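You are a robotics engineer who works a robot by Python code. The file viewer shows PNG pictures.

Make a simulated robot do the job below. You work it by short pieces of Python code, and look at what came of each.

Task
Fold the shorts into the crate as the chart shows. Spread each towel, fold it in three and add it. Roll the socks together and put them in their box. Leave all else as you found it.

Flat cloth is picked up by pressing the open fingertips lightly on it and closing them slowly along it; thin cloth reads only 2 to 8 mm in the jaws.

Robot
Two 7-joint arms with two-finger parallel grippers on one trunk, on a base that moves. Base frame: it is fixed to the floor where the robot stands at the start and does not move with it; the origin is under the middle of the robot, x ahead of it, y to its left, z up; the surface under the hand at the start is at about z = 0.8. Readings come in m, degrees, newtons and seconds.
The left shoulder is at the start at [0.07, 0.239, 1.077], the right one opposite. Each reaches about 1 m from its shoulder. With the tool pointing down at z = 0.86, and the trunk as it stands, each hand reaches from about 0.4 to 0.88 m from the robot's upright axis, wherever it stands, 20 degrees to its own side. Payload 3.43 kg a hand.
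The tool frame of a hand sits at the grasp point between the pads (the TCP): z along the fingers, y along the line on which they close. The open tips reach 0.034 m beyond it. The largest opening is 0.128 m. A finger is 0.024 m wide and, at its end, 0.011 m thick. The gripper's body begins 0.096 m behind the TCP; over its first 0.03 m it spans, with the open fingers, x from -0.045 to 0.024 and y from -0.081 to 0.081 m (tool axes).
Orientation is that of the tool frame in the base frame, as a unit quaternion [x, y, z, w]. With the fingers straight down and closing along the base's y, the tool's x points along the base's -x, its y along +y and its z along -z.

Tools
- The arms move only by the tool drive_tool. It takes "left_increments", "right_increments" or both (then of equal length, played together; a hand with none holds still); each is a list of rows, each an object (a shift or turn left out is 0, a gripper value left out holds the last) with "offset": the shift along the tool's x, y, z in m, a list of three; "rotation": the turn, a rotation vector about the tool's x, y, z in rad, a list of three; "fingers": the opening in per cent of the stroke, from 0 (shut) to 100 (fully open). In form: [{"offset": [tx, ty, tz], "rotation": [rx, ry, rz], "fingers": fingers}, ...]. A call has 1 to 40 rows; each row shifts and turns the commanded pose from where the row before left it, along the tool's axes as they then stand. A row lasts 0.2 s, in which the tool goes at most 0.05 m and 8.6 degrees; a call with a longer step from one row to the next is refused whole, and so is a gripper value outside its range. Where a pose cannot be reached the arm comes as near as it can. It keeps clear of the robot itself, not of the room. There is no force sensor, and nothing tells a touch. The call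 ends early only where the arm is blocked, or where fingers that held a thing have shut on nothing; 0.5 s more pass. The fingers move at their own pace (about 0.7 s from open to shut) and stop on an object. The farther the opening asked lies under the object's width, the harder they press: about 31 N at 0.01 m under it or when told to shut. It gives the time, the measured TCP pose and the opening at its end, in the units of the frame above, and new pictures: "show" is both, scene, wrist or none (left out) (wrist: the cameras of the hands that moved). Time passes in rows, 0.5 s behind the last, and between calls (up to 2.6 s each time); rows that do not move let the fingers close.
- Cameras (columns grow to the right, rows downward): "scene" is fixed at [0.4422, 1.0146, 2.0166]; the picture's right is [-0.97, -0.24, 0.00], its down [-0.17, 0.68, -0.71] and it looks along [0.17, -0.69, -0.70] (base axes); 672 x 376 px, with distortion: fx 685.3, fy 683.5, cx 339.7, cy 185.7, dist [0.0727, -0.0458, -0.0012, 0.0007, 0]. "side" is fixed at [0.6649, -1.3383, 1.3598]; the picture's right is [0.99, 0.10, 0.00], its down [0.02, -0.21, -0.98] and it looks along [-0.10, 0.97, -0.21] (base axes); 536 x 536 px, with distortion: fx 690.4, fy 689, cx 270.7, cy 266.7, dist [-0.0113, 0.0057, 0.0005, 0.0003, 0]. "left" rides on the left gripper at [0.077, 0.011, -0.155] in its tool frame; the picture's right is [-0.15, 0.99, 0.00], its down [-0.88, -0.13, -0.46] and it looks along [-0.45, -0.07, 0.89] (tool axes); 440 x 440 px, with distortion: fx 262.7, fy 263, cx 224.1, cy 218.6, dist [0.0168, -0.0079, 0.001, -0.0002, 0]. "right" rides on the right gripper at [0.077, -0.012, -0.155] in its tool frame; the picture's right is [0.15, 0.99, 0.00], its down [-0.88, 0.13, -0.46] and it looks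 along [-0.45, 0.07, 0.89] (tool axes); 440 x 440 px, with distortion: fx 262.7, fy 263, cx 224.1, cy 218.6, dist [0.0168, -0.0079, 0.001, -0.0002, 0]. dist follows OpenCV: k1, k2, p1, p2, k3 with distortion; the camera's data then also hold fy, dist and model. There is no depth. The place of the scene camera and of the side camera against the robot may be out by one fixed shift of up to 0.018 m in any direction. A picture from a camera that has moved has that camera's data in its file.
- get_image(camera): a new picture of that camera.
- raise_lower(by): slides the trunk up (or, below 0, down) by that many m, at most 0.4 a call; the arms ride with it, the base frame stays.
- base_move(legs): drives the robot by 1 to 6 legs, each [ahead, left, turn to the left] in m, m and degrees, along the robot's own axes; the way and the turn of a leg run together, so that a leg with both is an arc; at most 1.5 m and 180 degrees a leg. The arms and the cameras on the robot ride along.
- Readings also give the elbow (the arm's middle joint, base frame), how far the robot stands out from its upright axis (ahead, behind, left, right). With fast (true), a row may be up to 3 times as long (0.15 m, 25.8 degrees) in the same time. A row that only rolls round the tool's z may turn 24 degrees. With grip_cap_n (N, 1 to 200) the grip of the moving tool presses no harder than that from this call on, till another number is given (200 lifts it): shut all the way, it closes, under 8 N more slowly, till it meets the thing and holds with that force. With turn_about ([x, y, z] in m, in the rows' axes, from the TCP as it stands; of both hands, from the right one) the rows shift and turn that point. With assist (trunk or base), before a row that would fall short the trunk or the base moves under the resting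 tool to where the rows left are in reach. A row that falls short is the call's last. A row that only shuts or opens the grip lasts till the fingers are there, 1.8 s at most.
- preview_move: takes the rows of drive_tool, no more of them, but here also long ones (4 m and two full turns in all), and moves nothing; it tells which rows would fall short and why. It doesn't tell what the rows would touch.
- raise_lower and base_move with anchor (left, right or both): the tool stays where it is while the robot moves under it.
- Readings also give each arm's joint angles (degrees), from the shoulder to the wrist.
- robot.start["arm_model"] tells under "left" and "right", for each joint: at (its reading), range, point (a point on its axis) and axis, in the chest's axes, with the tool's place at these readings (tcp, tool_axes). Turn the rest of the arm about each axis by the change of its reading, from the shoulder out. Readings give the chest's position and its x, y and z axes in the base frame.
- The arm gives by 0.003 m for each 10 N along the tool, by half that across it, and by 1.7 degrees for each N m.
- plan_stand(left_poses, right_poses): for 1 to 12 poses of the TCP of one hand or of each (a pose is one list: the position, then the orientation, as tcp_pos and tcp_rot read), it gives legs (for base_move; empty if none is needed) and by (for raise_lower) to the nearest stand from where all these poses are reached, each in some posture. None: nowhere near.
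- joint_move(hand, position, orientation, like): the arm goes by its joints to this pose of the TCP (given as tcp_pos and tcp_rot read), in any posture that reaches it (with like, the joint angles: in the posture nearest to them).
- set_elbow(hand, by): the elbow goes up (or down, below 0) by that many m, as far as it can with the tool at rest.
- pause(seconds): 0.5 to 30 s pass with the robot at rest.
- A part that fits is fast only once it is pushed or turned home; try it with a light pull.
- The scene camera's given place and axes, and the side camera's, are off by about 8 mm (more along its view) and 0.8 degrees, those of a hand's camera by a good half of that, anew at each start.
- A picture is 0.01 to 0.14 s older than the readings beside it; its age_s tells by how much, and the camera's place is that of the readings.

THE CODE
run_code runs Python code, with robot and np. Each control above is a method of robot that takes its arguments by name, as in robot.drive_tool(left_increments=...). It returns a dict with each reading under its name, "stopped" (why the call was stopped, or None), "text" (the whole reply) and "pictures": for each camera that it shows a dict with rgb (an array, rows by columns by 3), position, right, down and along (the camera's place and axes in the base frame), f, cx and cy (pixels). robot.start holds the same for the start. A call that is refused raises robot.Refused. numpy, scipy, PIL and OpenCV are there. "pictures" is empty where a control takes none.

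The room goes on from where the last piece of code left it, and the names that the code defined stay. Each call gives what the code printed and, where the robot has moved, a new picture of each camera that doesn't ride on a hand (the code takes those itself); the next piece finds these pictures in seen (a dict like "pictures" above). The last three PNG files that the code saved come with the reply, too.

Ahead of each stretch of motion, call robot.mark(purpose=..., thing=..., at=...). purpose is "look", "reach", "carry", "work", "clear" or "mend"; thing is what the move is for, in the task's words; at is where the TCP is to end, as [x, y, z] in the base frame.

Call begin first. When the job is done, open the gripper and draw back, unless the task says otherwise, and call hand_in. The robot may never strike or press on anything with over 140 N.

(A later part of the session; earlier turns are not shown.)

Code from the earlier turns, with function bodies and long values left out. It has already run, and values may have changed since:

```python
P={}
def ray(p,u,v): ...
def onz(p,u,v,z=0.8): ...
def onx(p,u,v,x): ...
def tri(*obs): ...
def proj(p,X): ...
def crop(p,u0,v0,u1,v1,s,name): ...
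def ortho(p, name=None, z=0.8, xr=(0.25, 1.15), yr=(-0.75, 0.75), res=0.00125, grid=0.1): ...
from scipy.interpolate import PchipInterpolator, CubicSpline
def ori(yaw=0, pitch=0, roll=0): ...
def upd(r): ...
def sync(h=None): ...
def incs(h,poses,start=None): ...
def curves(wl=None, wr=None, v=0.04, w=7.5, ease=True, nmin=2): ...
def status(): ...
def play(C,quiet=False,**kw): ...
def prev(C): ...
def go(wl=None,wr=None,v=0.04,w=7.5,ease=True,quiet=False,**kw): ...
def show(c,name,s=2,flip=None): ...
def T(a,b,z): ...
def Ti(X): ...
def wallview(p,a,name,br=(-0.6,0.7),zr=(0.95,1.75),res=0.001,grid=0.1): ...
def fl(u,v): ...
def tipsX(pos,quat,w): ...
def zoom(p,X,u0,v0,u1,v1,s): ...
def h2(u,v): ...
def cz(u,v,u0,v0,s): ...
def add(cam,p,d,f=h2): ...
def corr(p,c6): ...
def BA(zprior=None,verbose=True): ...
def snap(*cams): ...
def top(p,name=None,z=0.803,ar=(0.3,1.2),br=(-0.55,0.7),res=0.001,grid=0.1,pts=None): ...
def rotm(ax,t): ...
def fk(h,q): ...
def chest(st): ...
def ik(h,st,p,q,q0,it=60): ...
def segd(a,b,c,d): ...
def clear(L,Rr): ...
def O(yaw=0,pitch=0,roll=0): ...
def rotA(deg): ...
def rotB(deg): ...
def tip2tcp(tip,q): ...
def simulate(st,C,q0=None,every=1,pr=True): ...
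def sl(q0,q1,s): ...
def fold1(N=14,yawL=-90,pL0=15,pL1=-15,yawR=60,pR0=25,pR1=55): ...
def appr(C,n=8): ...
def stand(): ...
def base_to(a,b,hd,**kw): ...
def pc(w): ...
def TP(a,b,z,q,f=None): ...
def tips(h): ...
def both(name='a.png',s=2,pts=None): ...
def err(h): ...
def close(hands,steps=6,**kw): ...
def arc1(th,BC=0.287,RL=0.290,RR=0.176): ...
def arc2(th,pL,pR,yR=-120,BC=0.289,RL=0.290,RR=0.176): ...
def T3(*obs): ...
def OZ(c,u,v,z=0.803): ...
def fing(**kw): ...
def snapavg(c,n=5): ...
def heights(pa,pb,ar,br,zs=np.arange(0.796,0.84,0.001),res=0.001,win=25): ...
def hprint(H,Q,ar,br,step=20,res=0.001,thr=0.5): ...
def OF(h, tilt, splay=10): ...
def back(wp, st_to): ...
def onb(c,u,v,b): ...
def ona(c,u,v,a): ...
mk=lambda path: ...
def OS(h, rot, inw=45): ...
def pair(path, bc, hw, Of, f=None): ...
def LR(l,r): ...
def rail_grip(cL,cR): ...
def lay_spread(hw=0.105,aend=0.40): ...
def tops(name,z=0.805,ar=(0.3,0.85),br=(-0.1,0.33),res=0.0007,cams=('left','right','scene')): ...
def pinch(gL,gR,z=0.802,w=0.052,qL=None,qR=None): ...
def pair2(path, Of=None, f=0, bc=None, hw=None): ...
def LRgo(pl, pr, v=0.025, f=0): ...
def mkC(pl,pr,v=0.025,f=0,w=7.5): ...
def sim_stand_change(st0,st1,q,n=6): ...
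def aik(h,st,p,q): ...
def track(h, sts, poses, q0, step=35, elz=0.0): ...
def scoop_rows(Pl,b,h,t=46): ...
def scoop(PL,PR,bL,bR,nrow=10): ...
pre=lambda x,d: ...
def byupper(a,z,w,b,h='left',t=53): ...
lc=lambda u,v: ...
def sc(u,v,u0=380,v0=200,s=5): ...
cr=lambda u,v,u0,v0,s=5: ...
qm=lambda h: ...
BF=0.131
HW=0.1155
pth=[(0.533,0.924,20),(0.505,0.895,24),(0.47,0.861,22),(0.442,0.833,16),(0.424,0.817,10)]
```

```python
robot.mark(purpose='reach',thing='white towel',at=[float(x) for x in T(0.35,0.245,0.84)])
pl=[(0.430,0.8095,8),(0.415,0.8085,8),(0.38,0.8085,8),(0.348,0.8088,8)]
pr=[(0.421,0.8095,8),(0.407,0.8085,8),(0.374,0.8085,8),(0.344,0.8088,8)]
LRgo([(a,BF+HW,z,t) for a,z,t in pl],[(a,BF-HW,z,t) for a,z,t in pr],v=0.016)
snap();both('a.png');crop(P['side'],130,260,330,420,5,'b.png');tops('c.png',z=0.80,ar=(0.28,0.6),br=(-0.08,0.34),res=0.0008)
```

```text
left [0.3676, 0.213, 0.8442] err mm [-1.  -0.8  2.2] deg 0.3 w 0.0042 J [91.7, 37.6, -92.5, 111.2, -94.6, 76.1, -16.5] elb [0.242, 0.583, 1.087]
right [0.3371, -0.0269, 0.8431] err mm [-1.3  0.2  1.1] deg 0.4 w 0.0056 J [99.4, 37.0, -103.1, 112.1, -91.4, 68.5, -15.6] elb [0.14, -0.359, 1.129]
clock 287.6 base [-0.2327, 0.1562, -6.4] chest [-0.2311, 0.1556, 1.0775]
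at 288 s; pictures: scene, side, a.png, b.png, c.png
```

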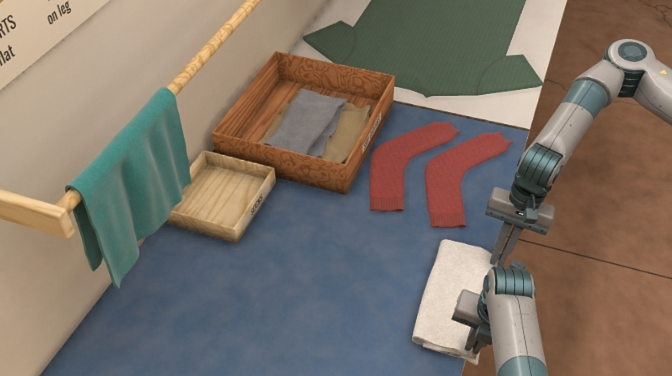

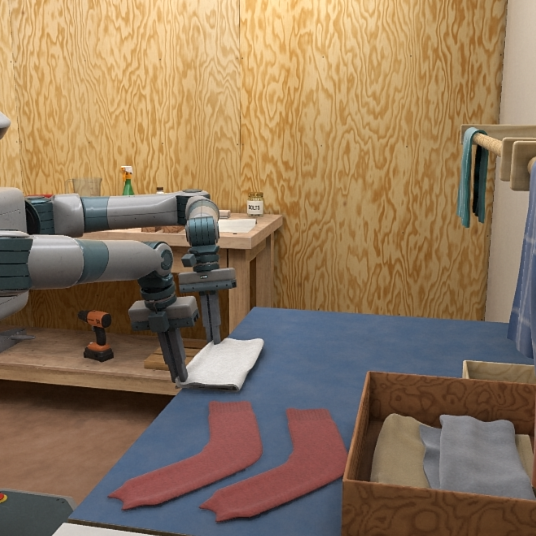

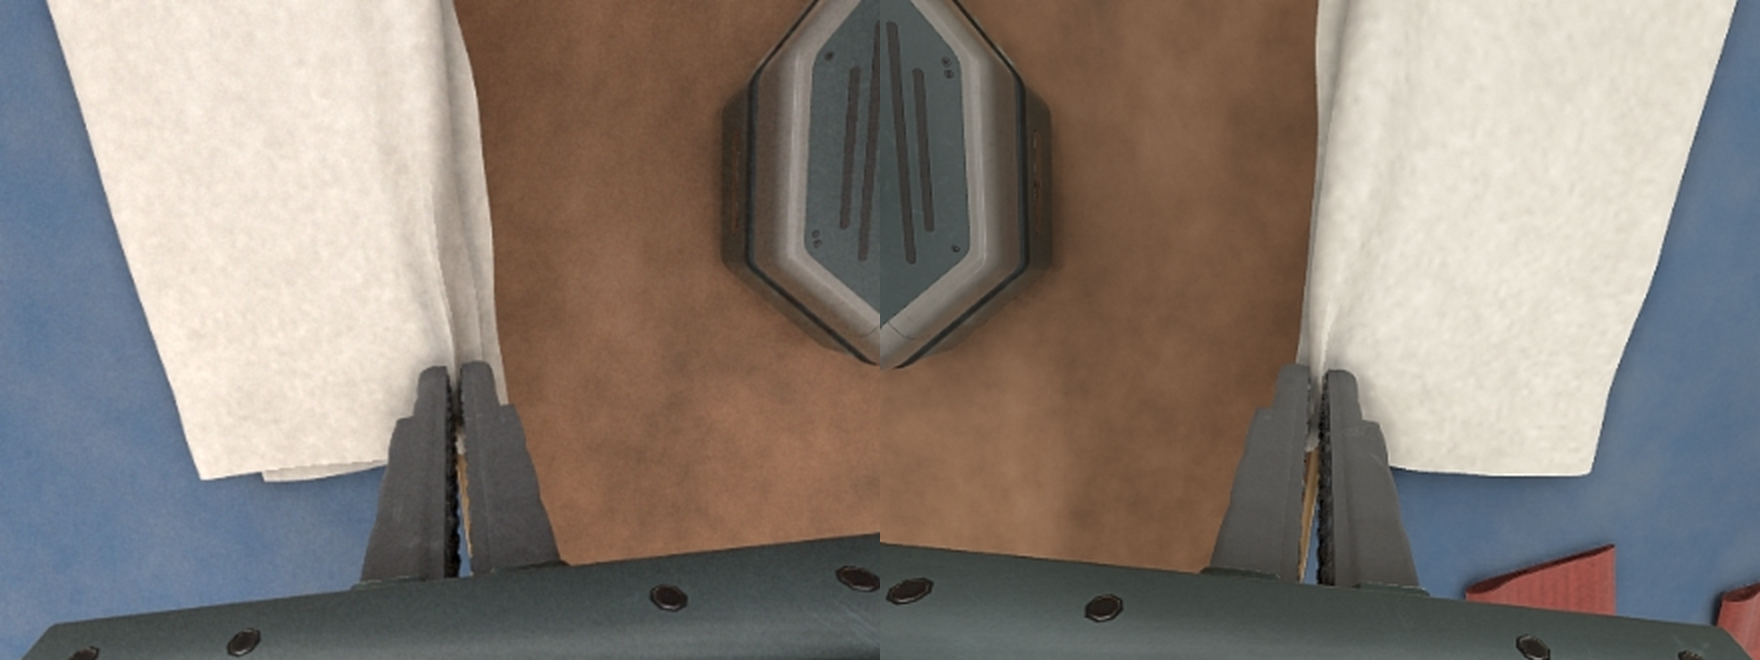

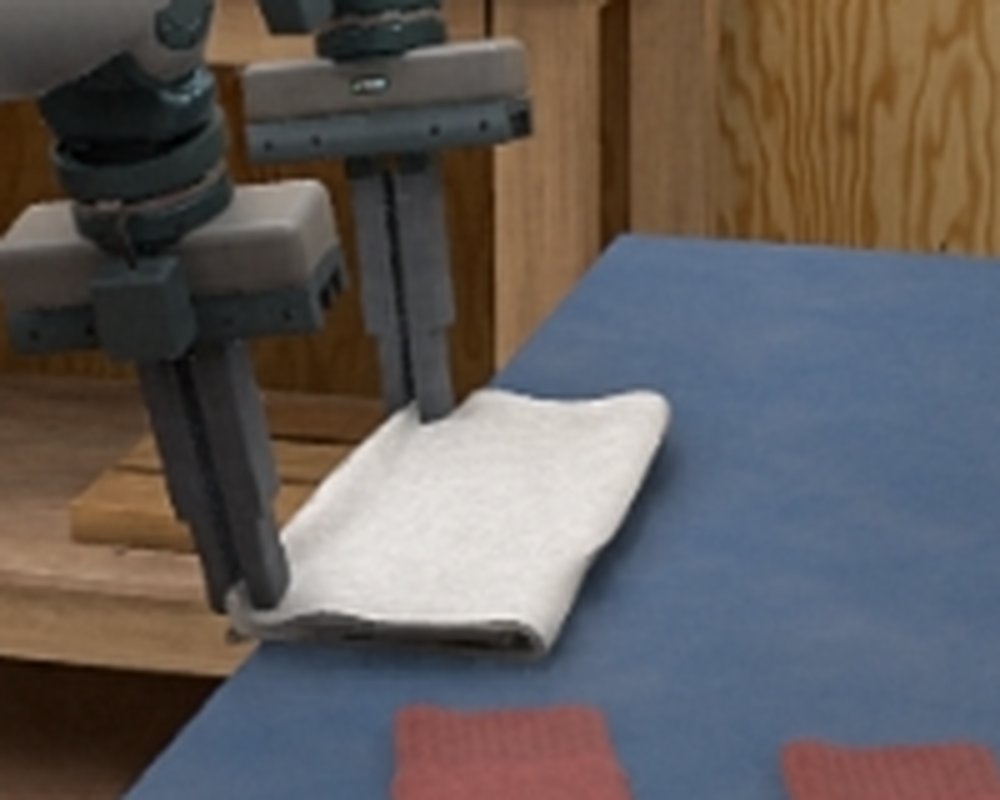

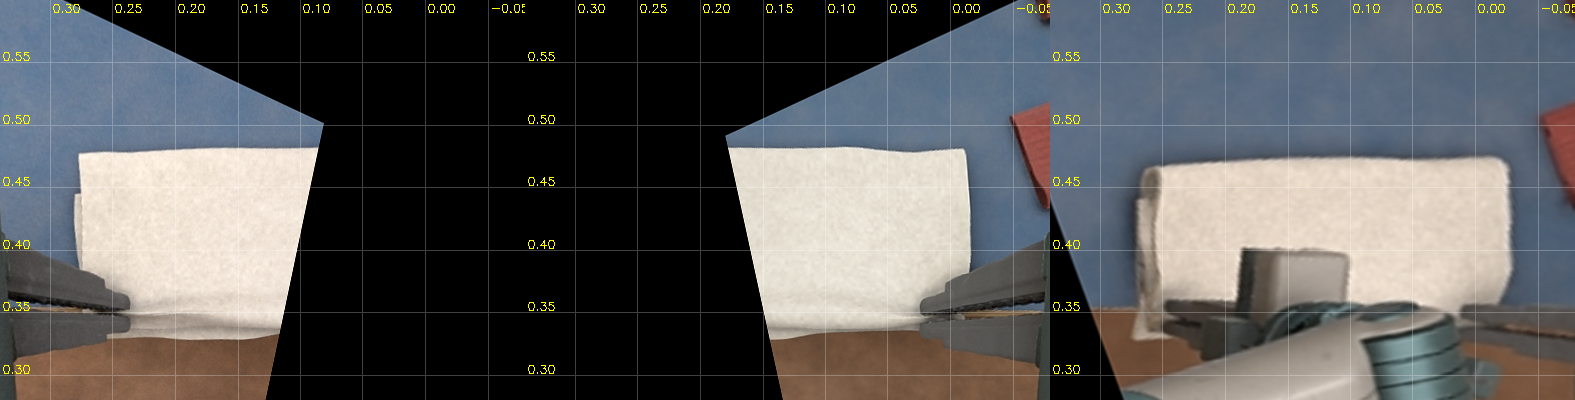

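```python
def srows(Pl,b,h): return [scoop_rows([x[:3]],b,h,x[3])[0] for x in Pl]
def dense(Pl,n):
    Pl=np.array(Pl,float);d=np.r_[0,np.cumsum(np.maximum(np.linalg.norm(np.diff(Pl[:,:2],axis=0),axis=1)/0.014,np.abs(np.diff(Pl[:,3]))/7))]
    return PchipInterpolator(d/d[-1],Pl)(np.linspace(0,1,n+1))
def scoop2(aL,aR,bL,bR,n=13):
    C={}
    for h,a0,b,pull in(('left',aL,bL,0.003),('right',aR,bR,0.006)):
        Pl=[(a0-0.0025-pull,0.811,0.005,10),(0.322,0.812,0.035,18),(0.310,0.795,0.062,28),(0.316,0.775,0.077,36),(0.336,0.768,0.081,43),(0.347,0.780,0.067,43),(0.350,0.796,0.052,38),(0.352,0.804,0.043,31)]
        Q=dense(Pl,n);b0=tips(h)[1];A=[srows([x],b0+(b-b0)*min(1,i/4),h)[0] for i,x in enumerate(Q)]
        C[h]=[(A[0][0],A[0][1],0)]+[(A[i][0],A[i][1],A[i][2] if i<5 else A[i-1][2]) for i in range(1,n+1)]+[A[-1]]
    return C
C=scoop2(0.348,0.344,0.245,0.021)
print([max(np.degrees(np.linalg.norm(x['rotation'])) for x in incs(h,C[h])) for h in C])
r=prev(C)
if 'every row' in r['text']:
    play(C);snap();both('a.png');crop(P['side'],130,260,330,420,5,'b.png');crop(P['scene'],380,200,560,376,5,'c.png')
```

```text
[np.float64(5.31053465927347), np.float64(5.149754391824104)]
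15 rows: every row is in reach
left [0.3772, 0.2108, 0.8442] err mm [-1.  -0.5  0.4] deg 0.3 w 0.0428 J [90.4, 40.3, -96.3, 125.3, -124.5, 73.0, -1.5] elb [0.232, 0.601, 1.077]
right [0.3515, -0.0229, 0.8432] err mm [-1.2  0.2 -0.6] deg 0.0 w 0.0431 J [98.1, 38.5, -106.1, 125.2, -123.8, 67.2, 3.6] elb [0.134, -0.368, 1.119]
clock 291.4 base [-0.2327, 0.1562, -6.4] chest [-0.2306, 0.1556, 1.0777]
at 291 s; pictures: scene, side, a.png, b.png, c.png
```

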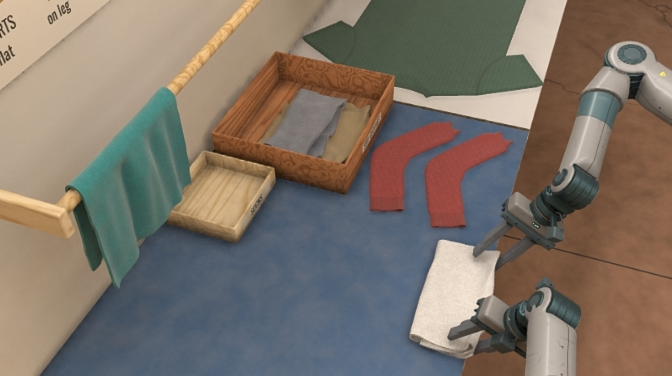

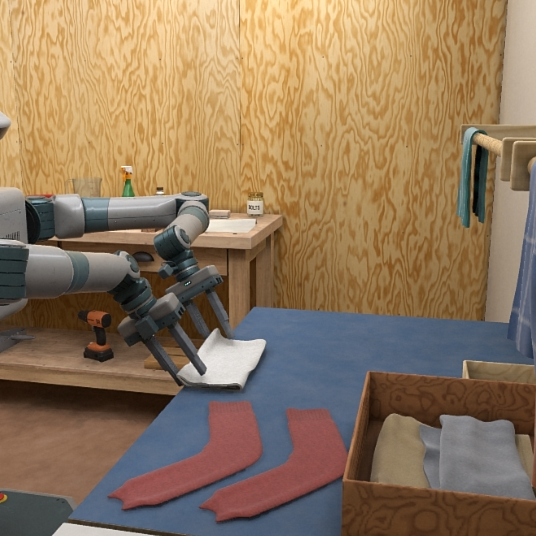

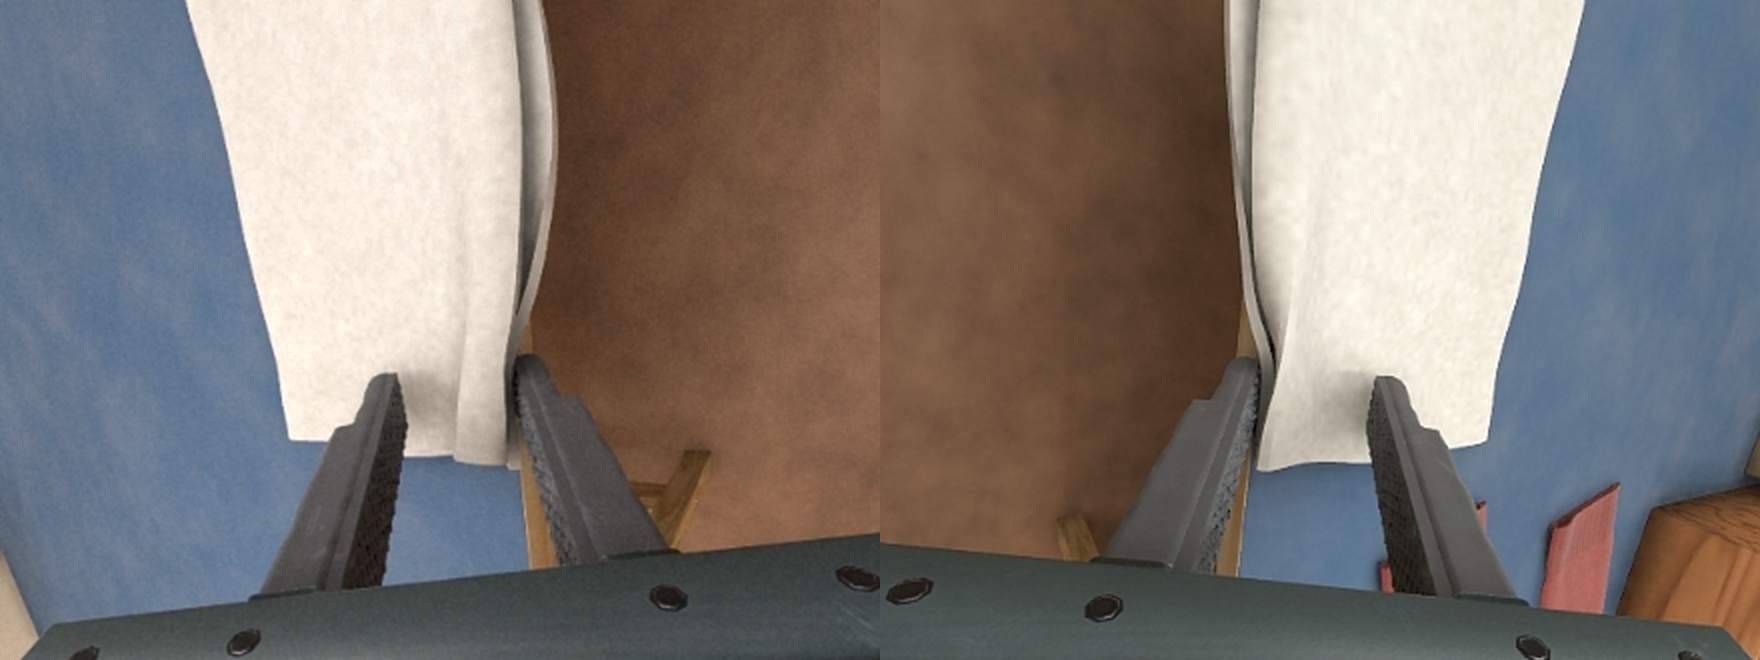

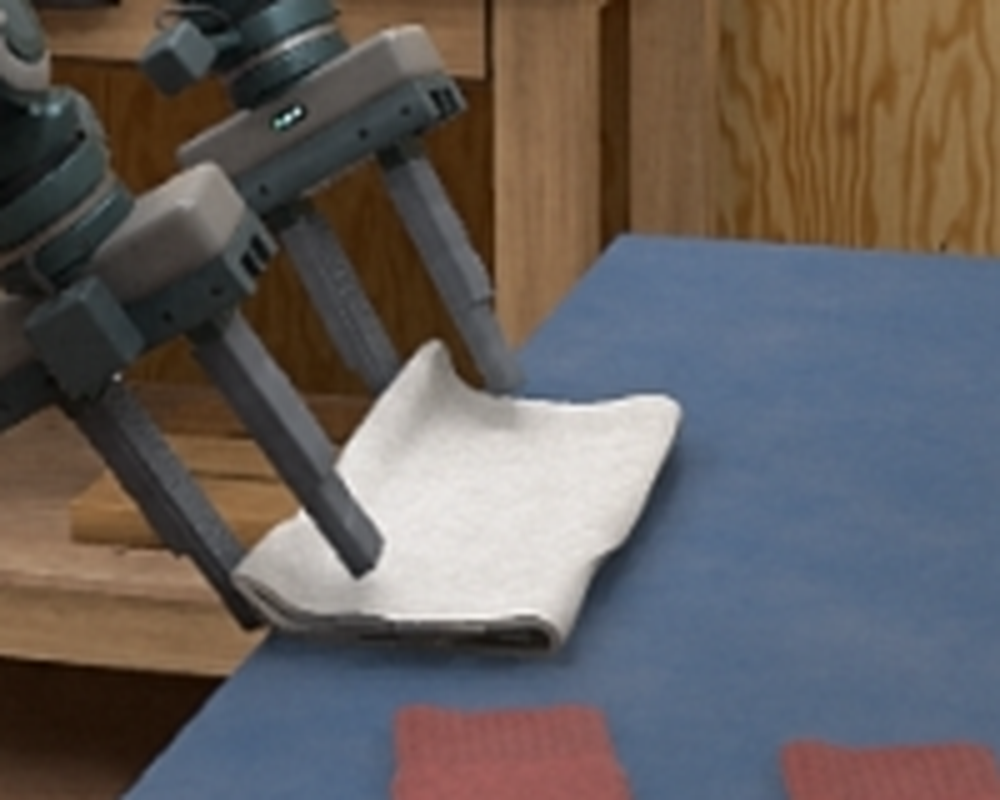

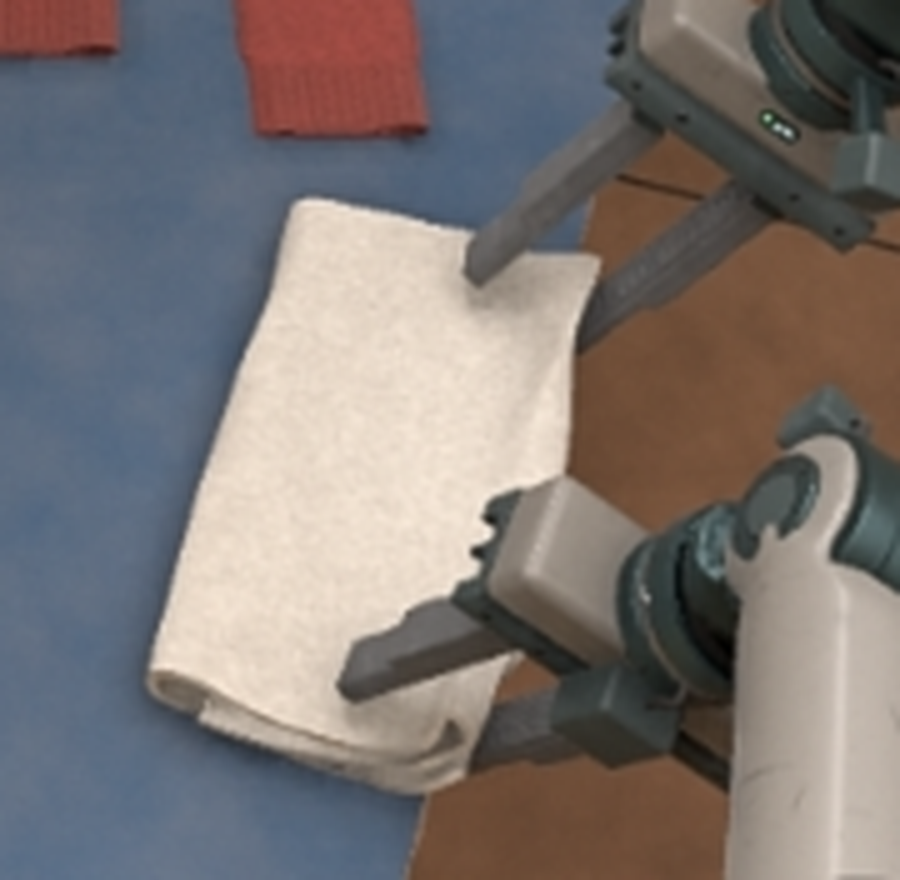

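```python
def shut3(bL,bR):
    rows=[(0.353,0.805,0.038,25),(0.354,0.8062,0.031,20),(0.355,0.807,0.024,17),(0.3565,0.8075,0.016,16),(0.358,0.808,0.009,16)]
    C={}
    for h,b in(('left',bL),('right',bR)):
        A=srows(rows,b,h);C[h]=A+[(A[-1][0],A[-1][1],0)]*2
    play(C)
shut3(0.245,0.021)
snap();both('a.png');crop(P['side'],130,260,330,420,5,'b.png')
```

```text
left [0.377, 0.2109, 0.8435] err mm [-1.1 -0.4  2.1] deg 0.3 w 0.0087 J [92.9, 38.5, -95.3, 115.3, -103.3, 72.3, -12.4] elb [0.239, 0.589, 1.093]
right [0.3518, -0.023, 0.8443] err mm [-0.9  0.1  2.9] deg 0.4 w 0.0084 J [100.4, 37.0, -105.2, 115.3, -101.0, 65.1, -9.8] elb [0.139, -0.359, 1.135]
clock 293.7 base [-0.2327, 0.1562, -6.4] chest [-0.2311, 0.1557, 1.0777]
at 294 s; pictures: scene, side, a.png, b.png
```

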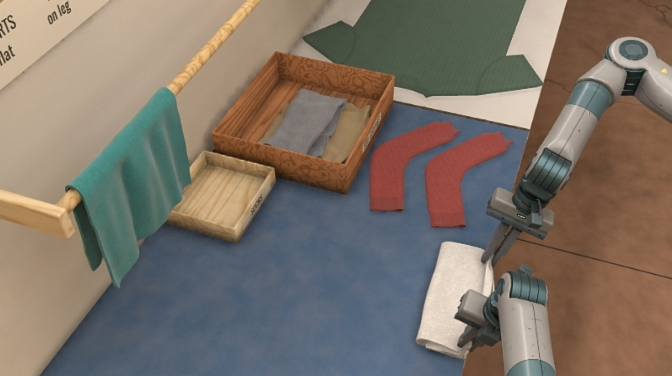

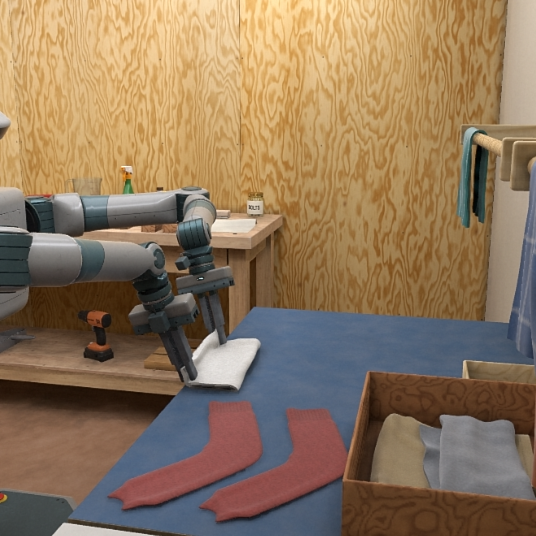

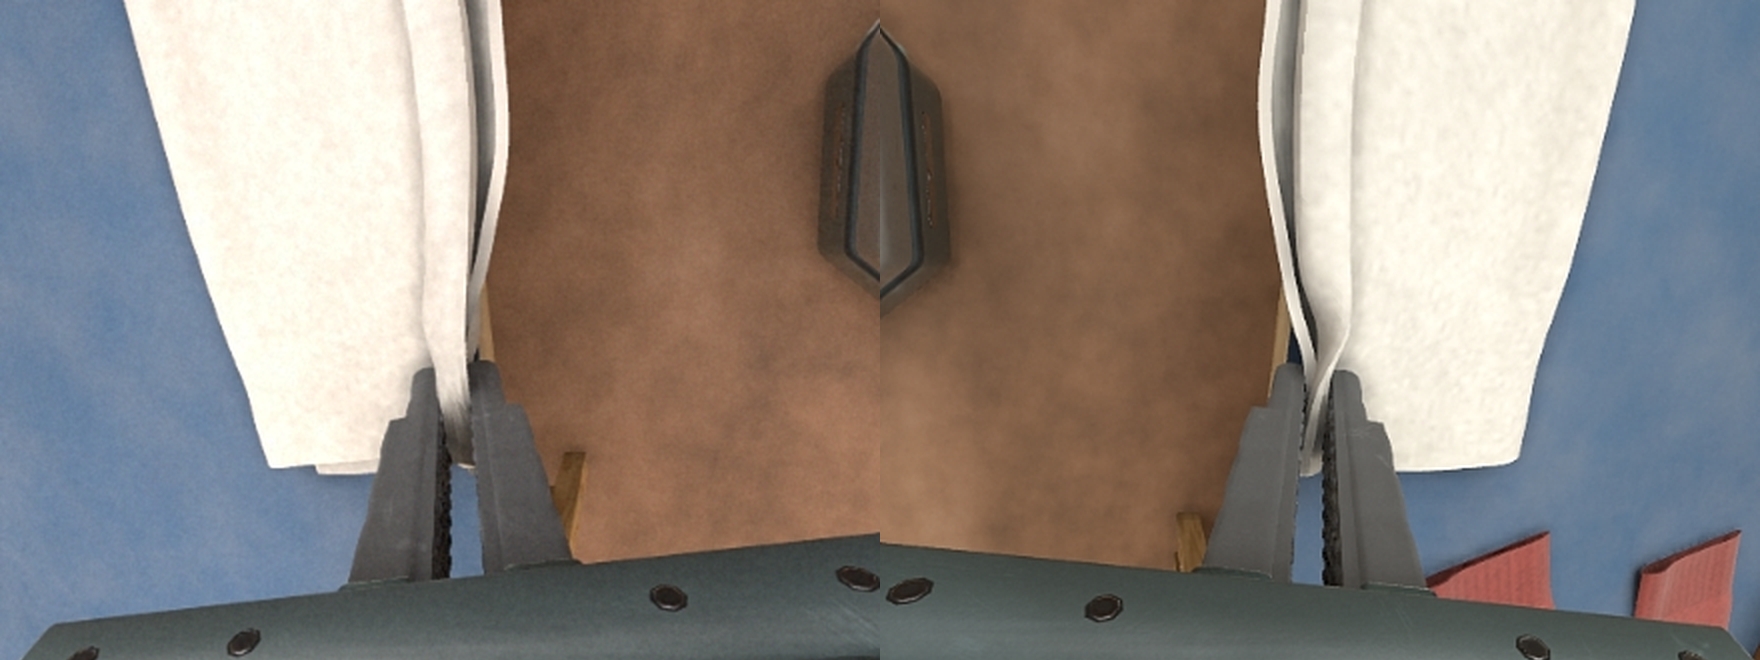

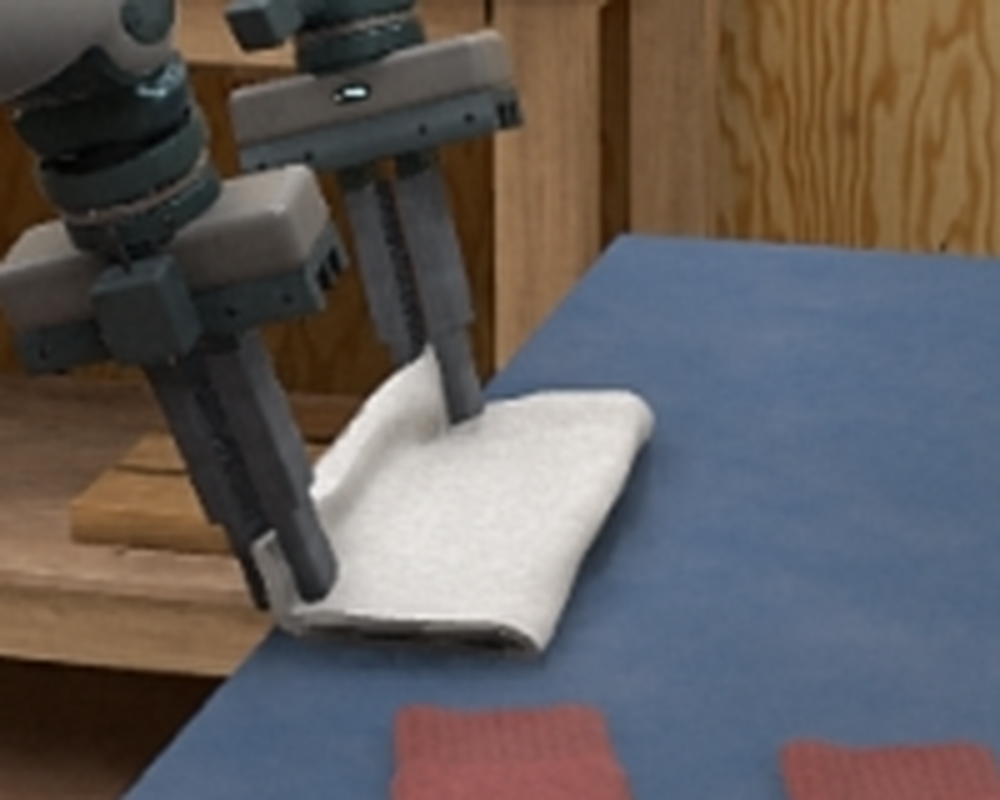

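```python
GL,GR=-0.157,-0.381
robot.mark(purpose='carry',thing='white towel',at=[float(x) for x in tip2tcp(T(0.875,GL,0.86),OF('left',32))])
pth=[(0.378,0.85,20),(0.45,0.93,28),(0.61,1.045,32)]
LRgo([(a,0.245,z,t) for a,z,t in pth],[(a,0.021,z,t) for a,z,t in pth],v=0.035)
base_to(0.05,-0.272,0)
snap();both('a.png');print(tips('left'),tips('right'))
```

```text
left [0.6151, 0.1851, 1.0744] err mm [-0.8 -0.4  1. ] deg 0.1 w 0.0078 J [105.6, 22.3, -87.0, 66.7, -95.6, 73.8, -46.8] elb [0.265, 0.477, 1.19]
right [0.5893, -0.0484, 1.0734] err mm [-1.1  0.6  0. ] deg 0.2 w 0.0076 J [109.9, 21.9, -95.9, 66.8, -89.2, 69.0, -45.8] elb [0.179, -0.26, 1.215]
clock 296.5 base [-0.2327, 0.1562, -6.4] chest [-0.2295, 0.1556, 1.078]
stopped None stand [ 0.054 -0.278  0.3    1.078]
[ 0.916  -0.1589  1.045 ] [ 0.9154 -0.3822  1.044 ]
at 301 s; pictures: scene, side, a.png
```

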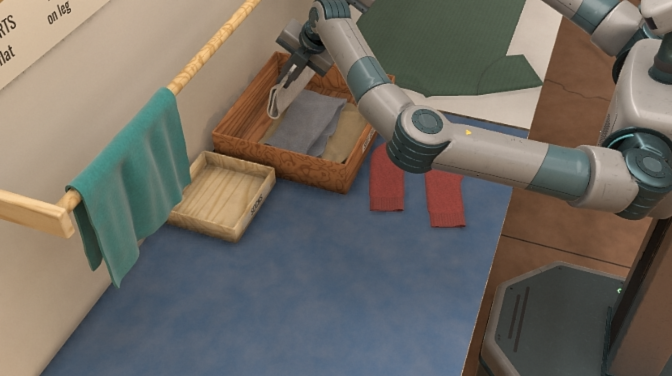

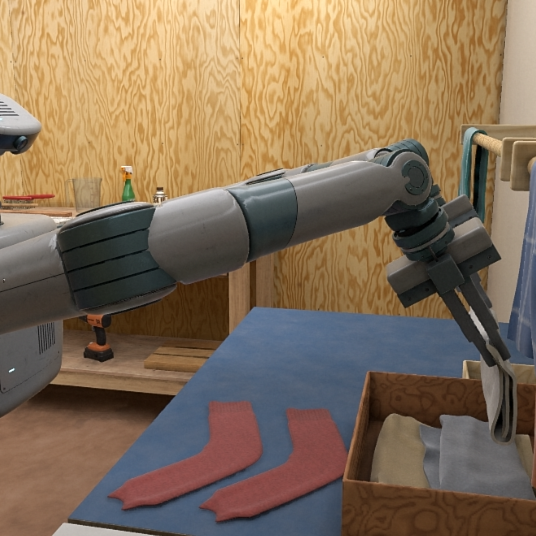

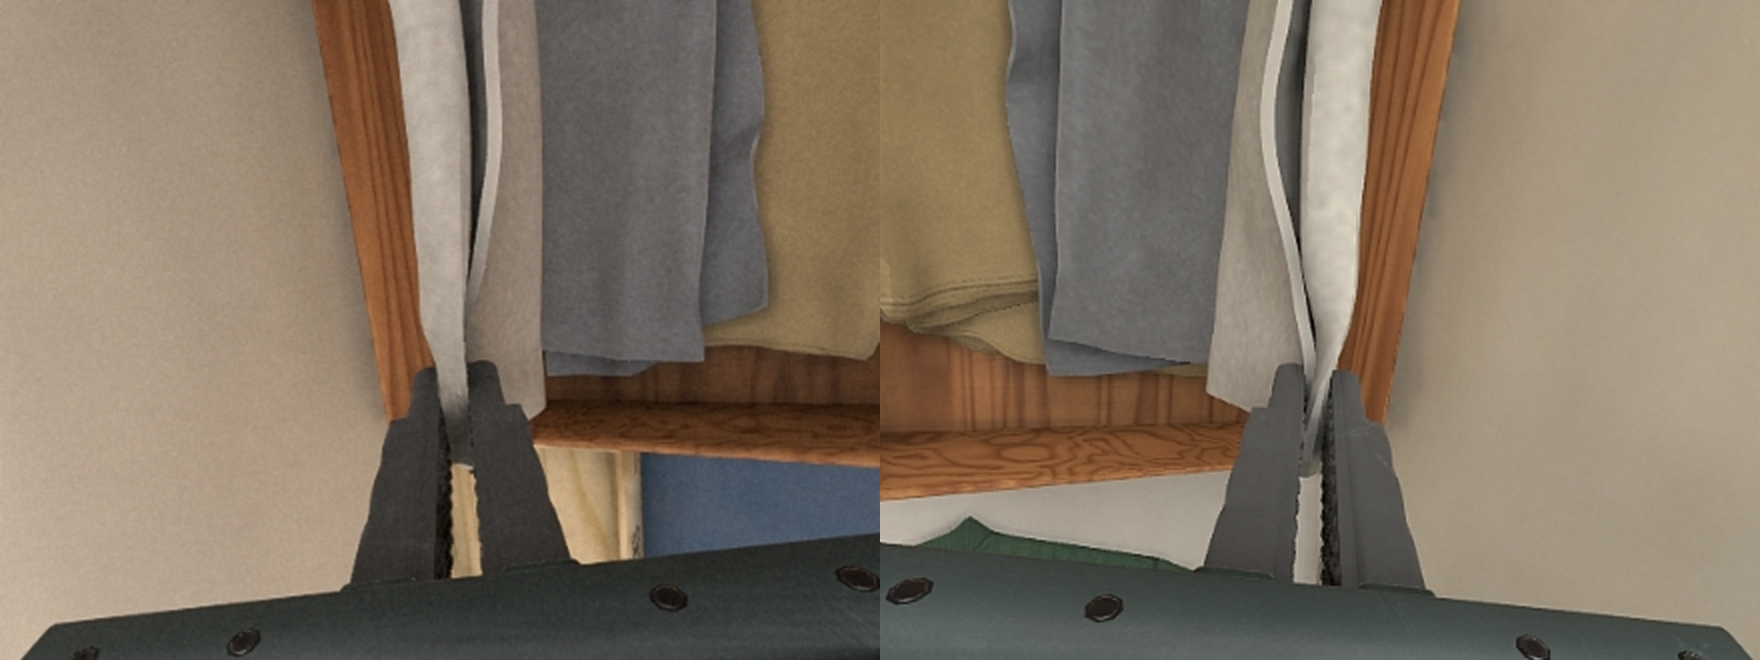

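```python
Lh=onb(P['side'],503,442,-0.415);print(Lh,Lh-tips('right'))
da,dz=(Lh-tips('right'))[[0,2]]
a0=0.985-da;z0=0.843-dz
lay=[(a0-0.005,z0+0.035,32),(a0,z0,32),(a0-0.035,z0-0.033,32),(0.905,0.885,32),(0.876,0.859,32)]
print(lay)
LRgo([(a,GL,z,t) for a,z,t in lay],[(a,GR,z,t) for a,z,t in lay],v=0.022)
snap();both('a.png');crop(P['scene'],200,30,420,210,5,'b.png');crop(P['side'],320,330,536,536,4,'c.png')
```

```text
[ 0.9244 -0.415   0.9449] [ 0.009  -0.0328 -0.0991]
[(np.float64(0.971), np.float64(0.9771000000000001), 32), (np.float64(0.976), np.float64(0.9421), 32), (np.float64(0.941), np.float64(0.9091), 32), (0.905, 0.885, 32), (0.876, 0.859, 32)]
left [0.8363, -0.2421, 0.8874] err mm [-0.6  0.8  0. ] deg 0.2 w 0.0081 J [92.5, 29.7, -92.6, 85.8, -110.2, 62.7, -31.2] elb [0.526, 0.095, 1.094]
right [0.8111, -0.4767, 0.889] err mm [-0.4  0.6  1.6] deg 0.2 w 0.0076 J [99.2, 28.1, -103.4, 85.5, -105.1, 56.4, -27.9] elb [0.438, -0.737, 1.134]
clock 304.6 base [0.0237, -0.282, -5.9] chest [0.0312, -0.2774, 1.0776]
at 305 s; pictures: scene, side, a.png, b.png, c.png
```

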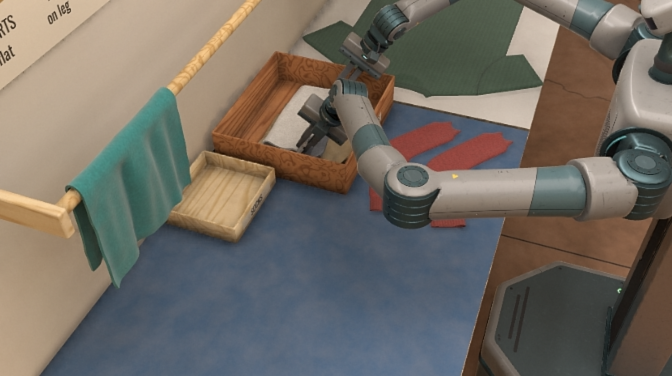

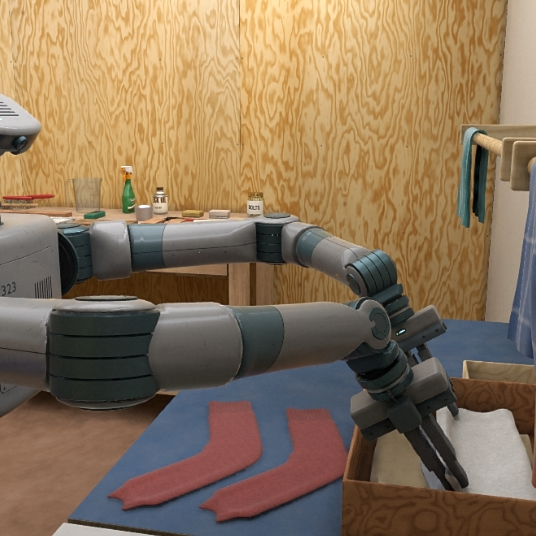

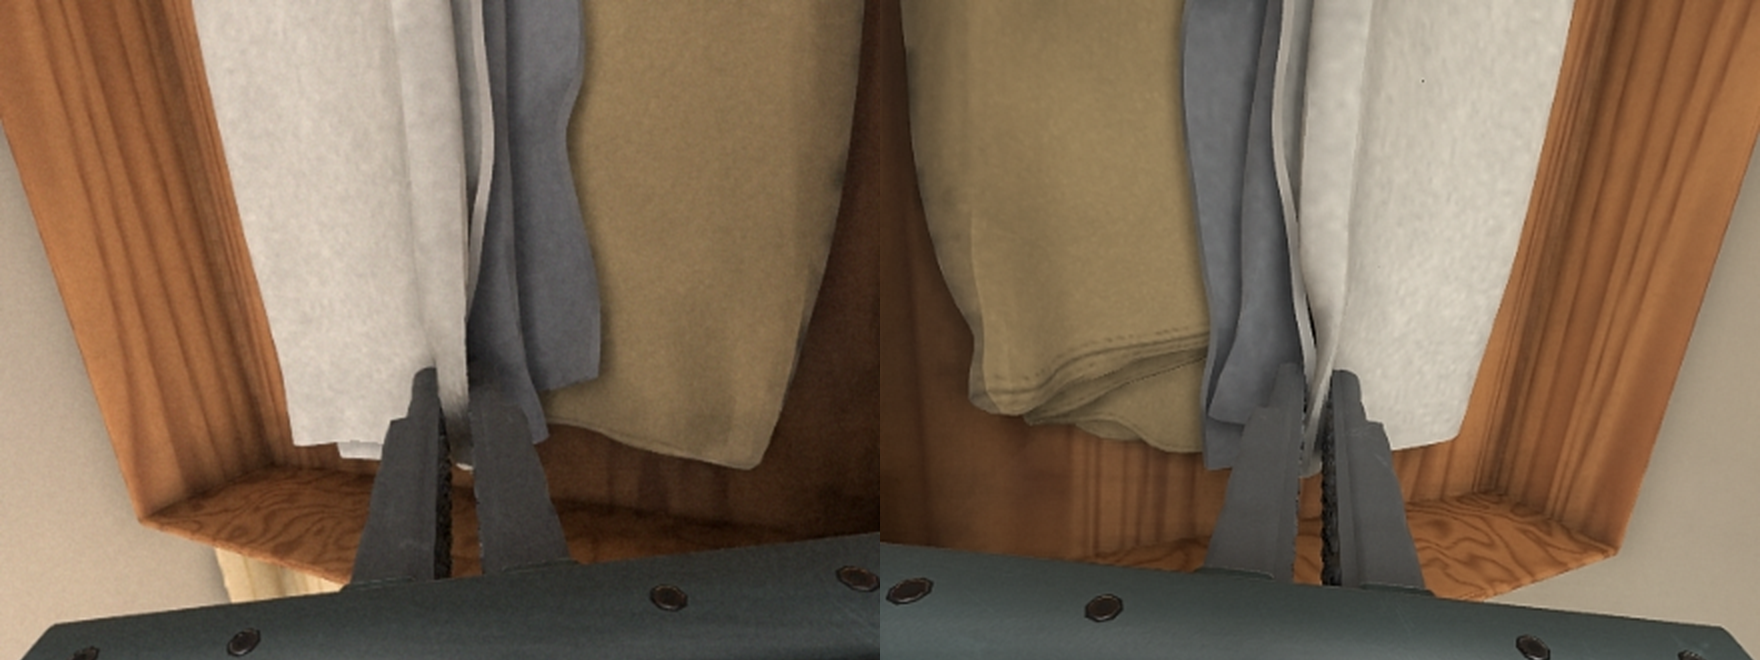

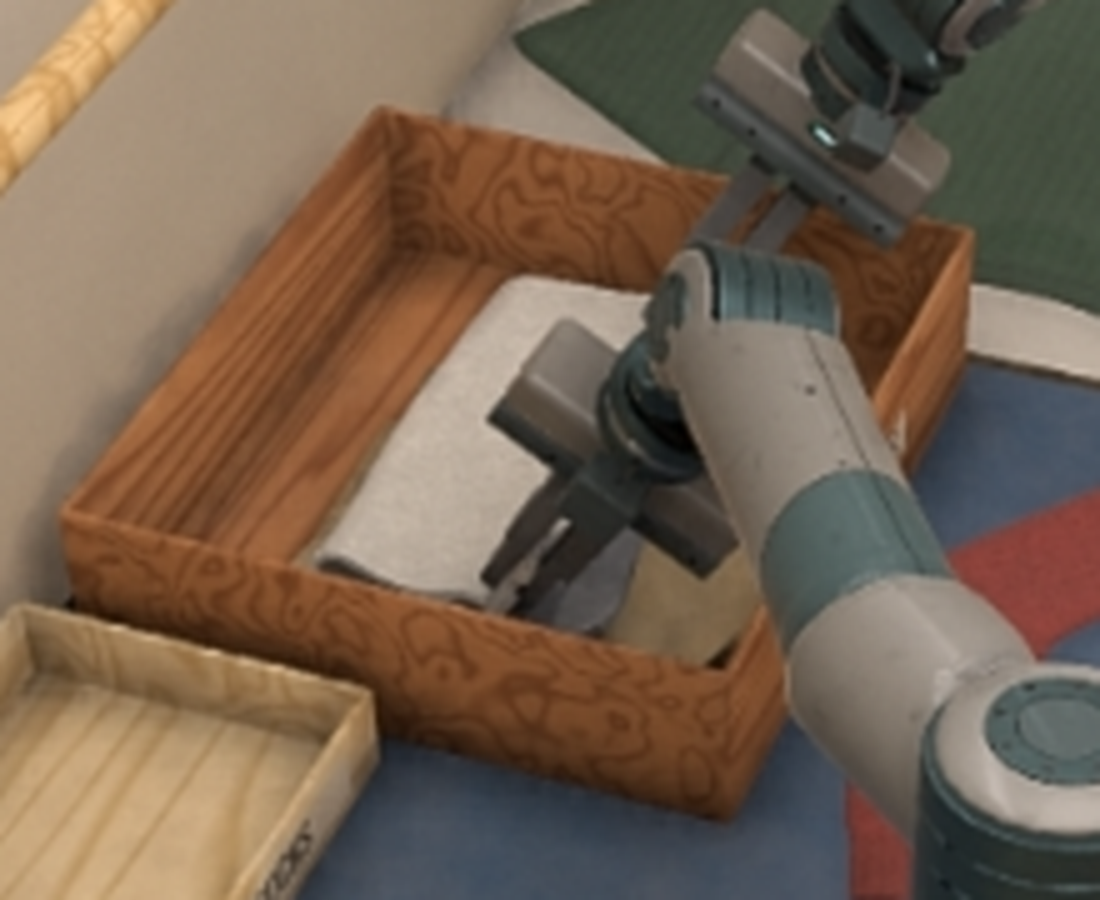

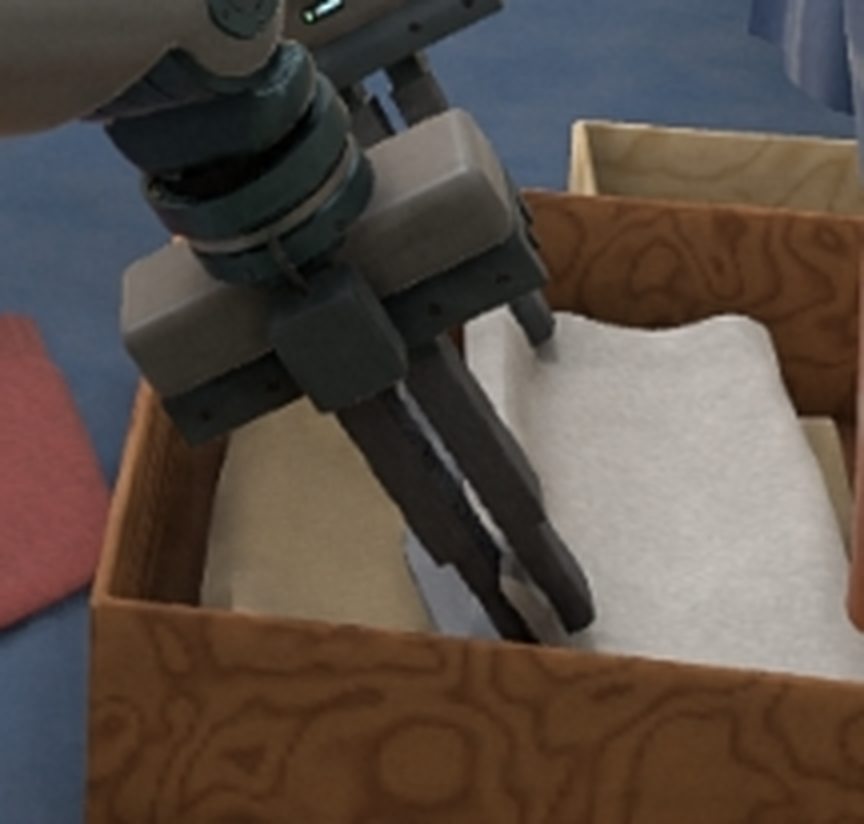

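```python
rel=[(0.868,0.860,0.022),(0.852,0.861,0.04),(0.834,0.862,0.05),(0.822,0.872,0.05),(0.815,0.915,0.05)]
C1=curves(scoop_rows(rel,GL,'left',32),scoop_rows(rel,GR,'right',32),v=0.016)
r=prev(C1)
robot.mark(purpose='clear',thing='white towel',at=[float(x) for x in C1['left'][-1][0]])
if 'every row' in r['text']:
    play(C1);snap();both('a.png');crop(P['side'],320,330,536,536,4,'c.png');tops('b.png',z=0.85,ar=(0.72,1.09),br=(-0.48,-0.08),res=0.0007)
```

```text
7 rows: every row is in reach
left [0.7966, -0.2384, 0.9573] err mm [-0.8  0.2  0.7] deg 0.1 w 0.0501 J [98.9, 32.5, -91.4, 93.8, -106.3, 68.7, -27.6] elb [0.515, 0.115, 1.136]
right [0.7714, -0.4726, 0.9587] err mm [-0.5  0.4  2.1] deg 0.2 w 0.0498 J [105.3, 31.1, -101.0, 93.5, -102.0, 62.7, -25.1] elb [0.418, -0.755, 1.173]
clock 307.1 base [0.0237, -0.282, -5.9] chest [0.031, -0.2774, 1.078]
at 307 s; pictures: scene, side, a.png, c.png, b.png
```

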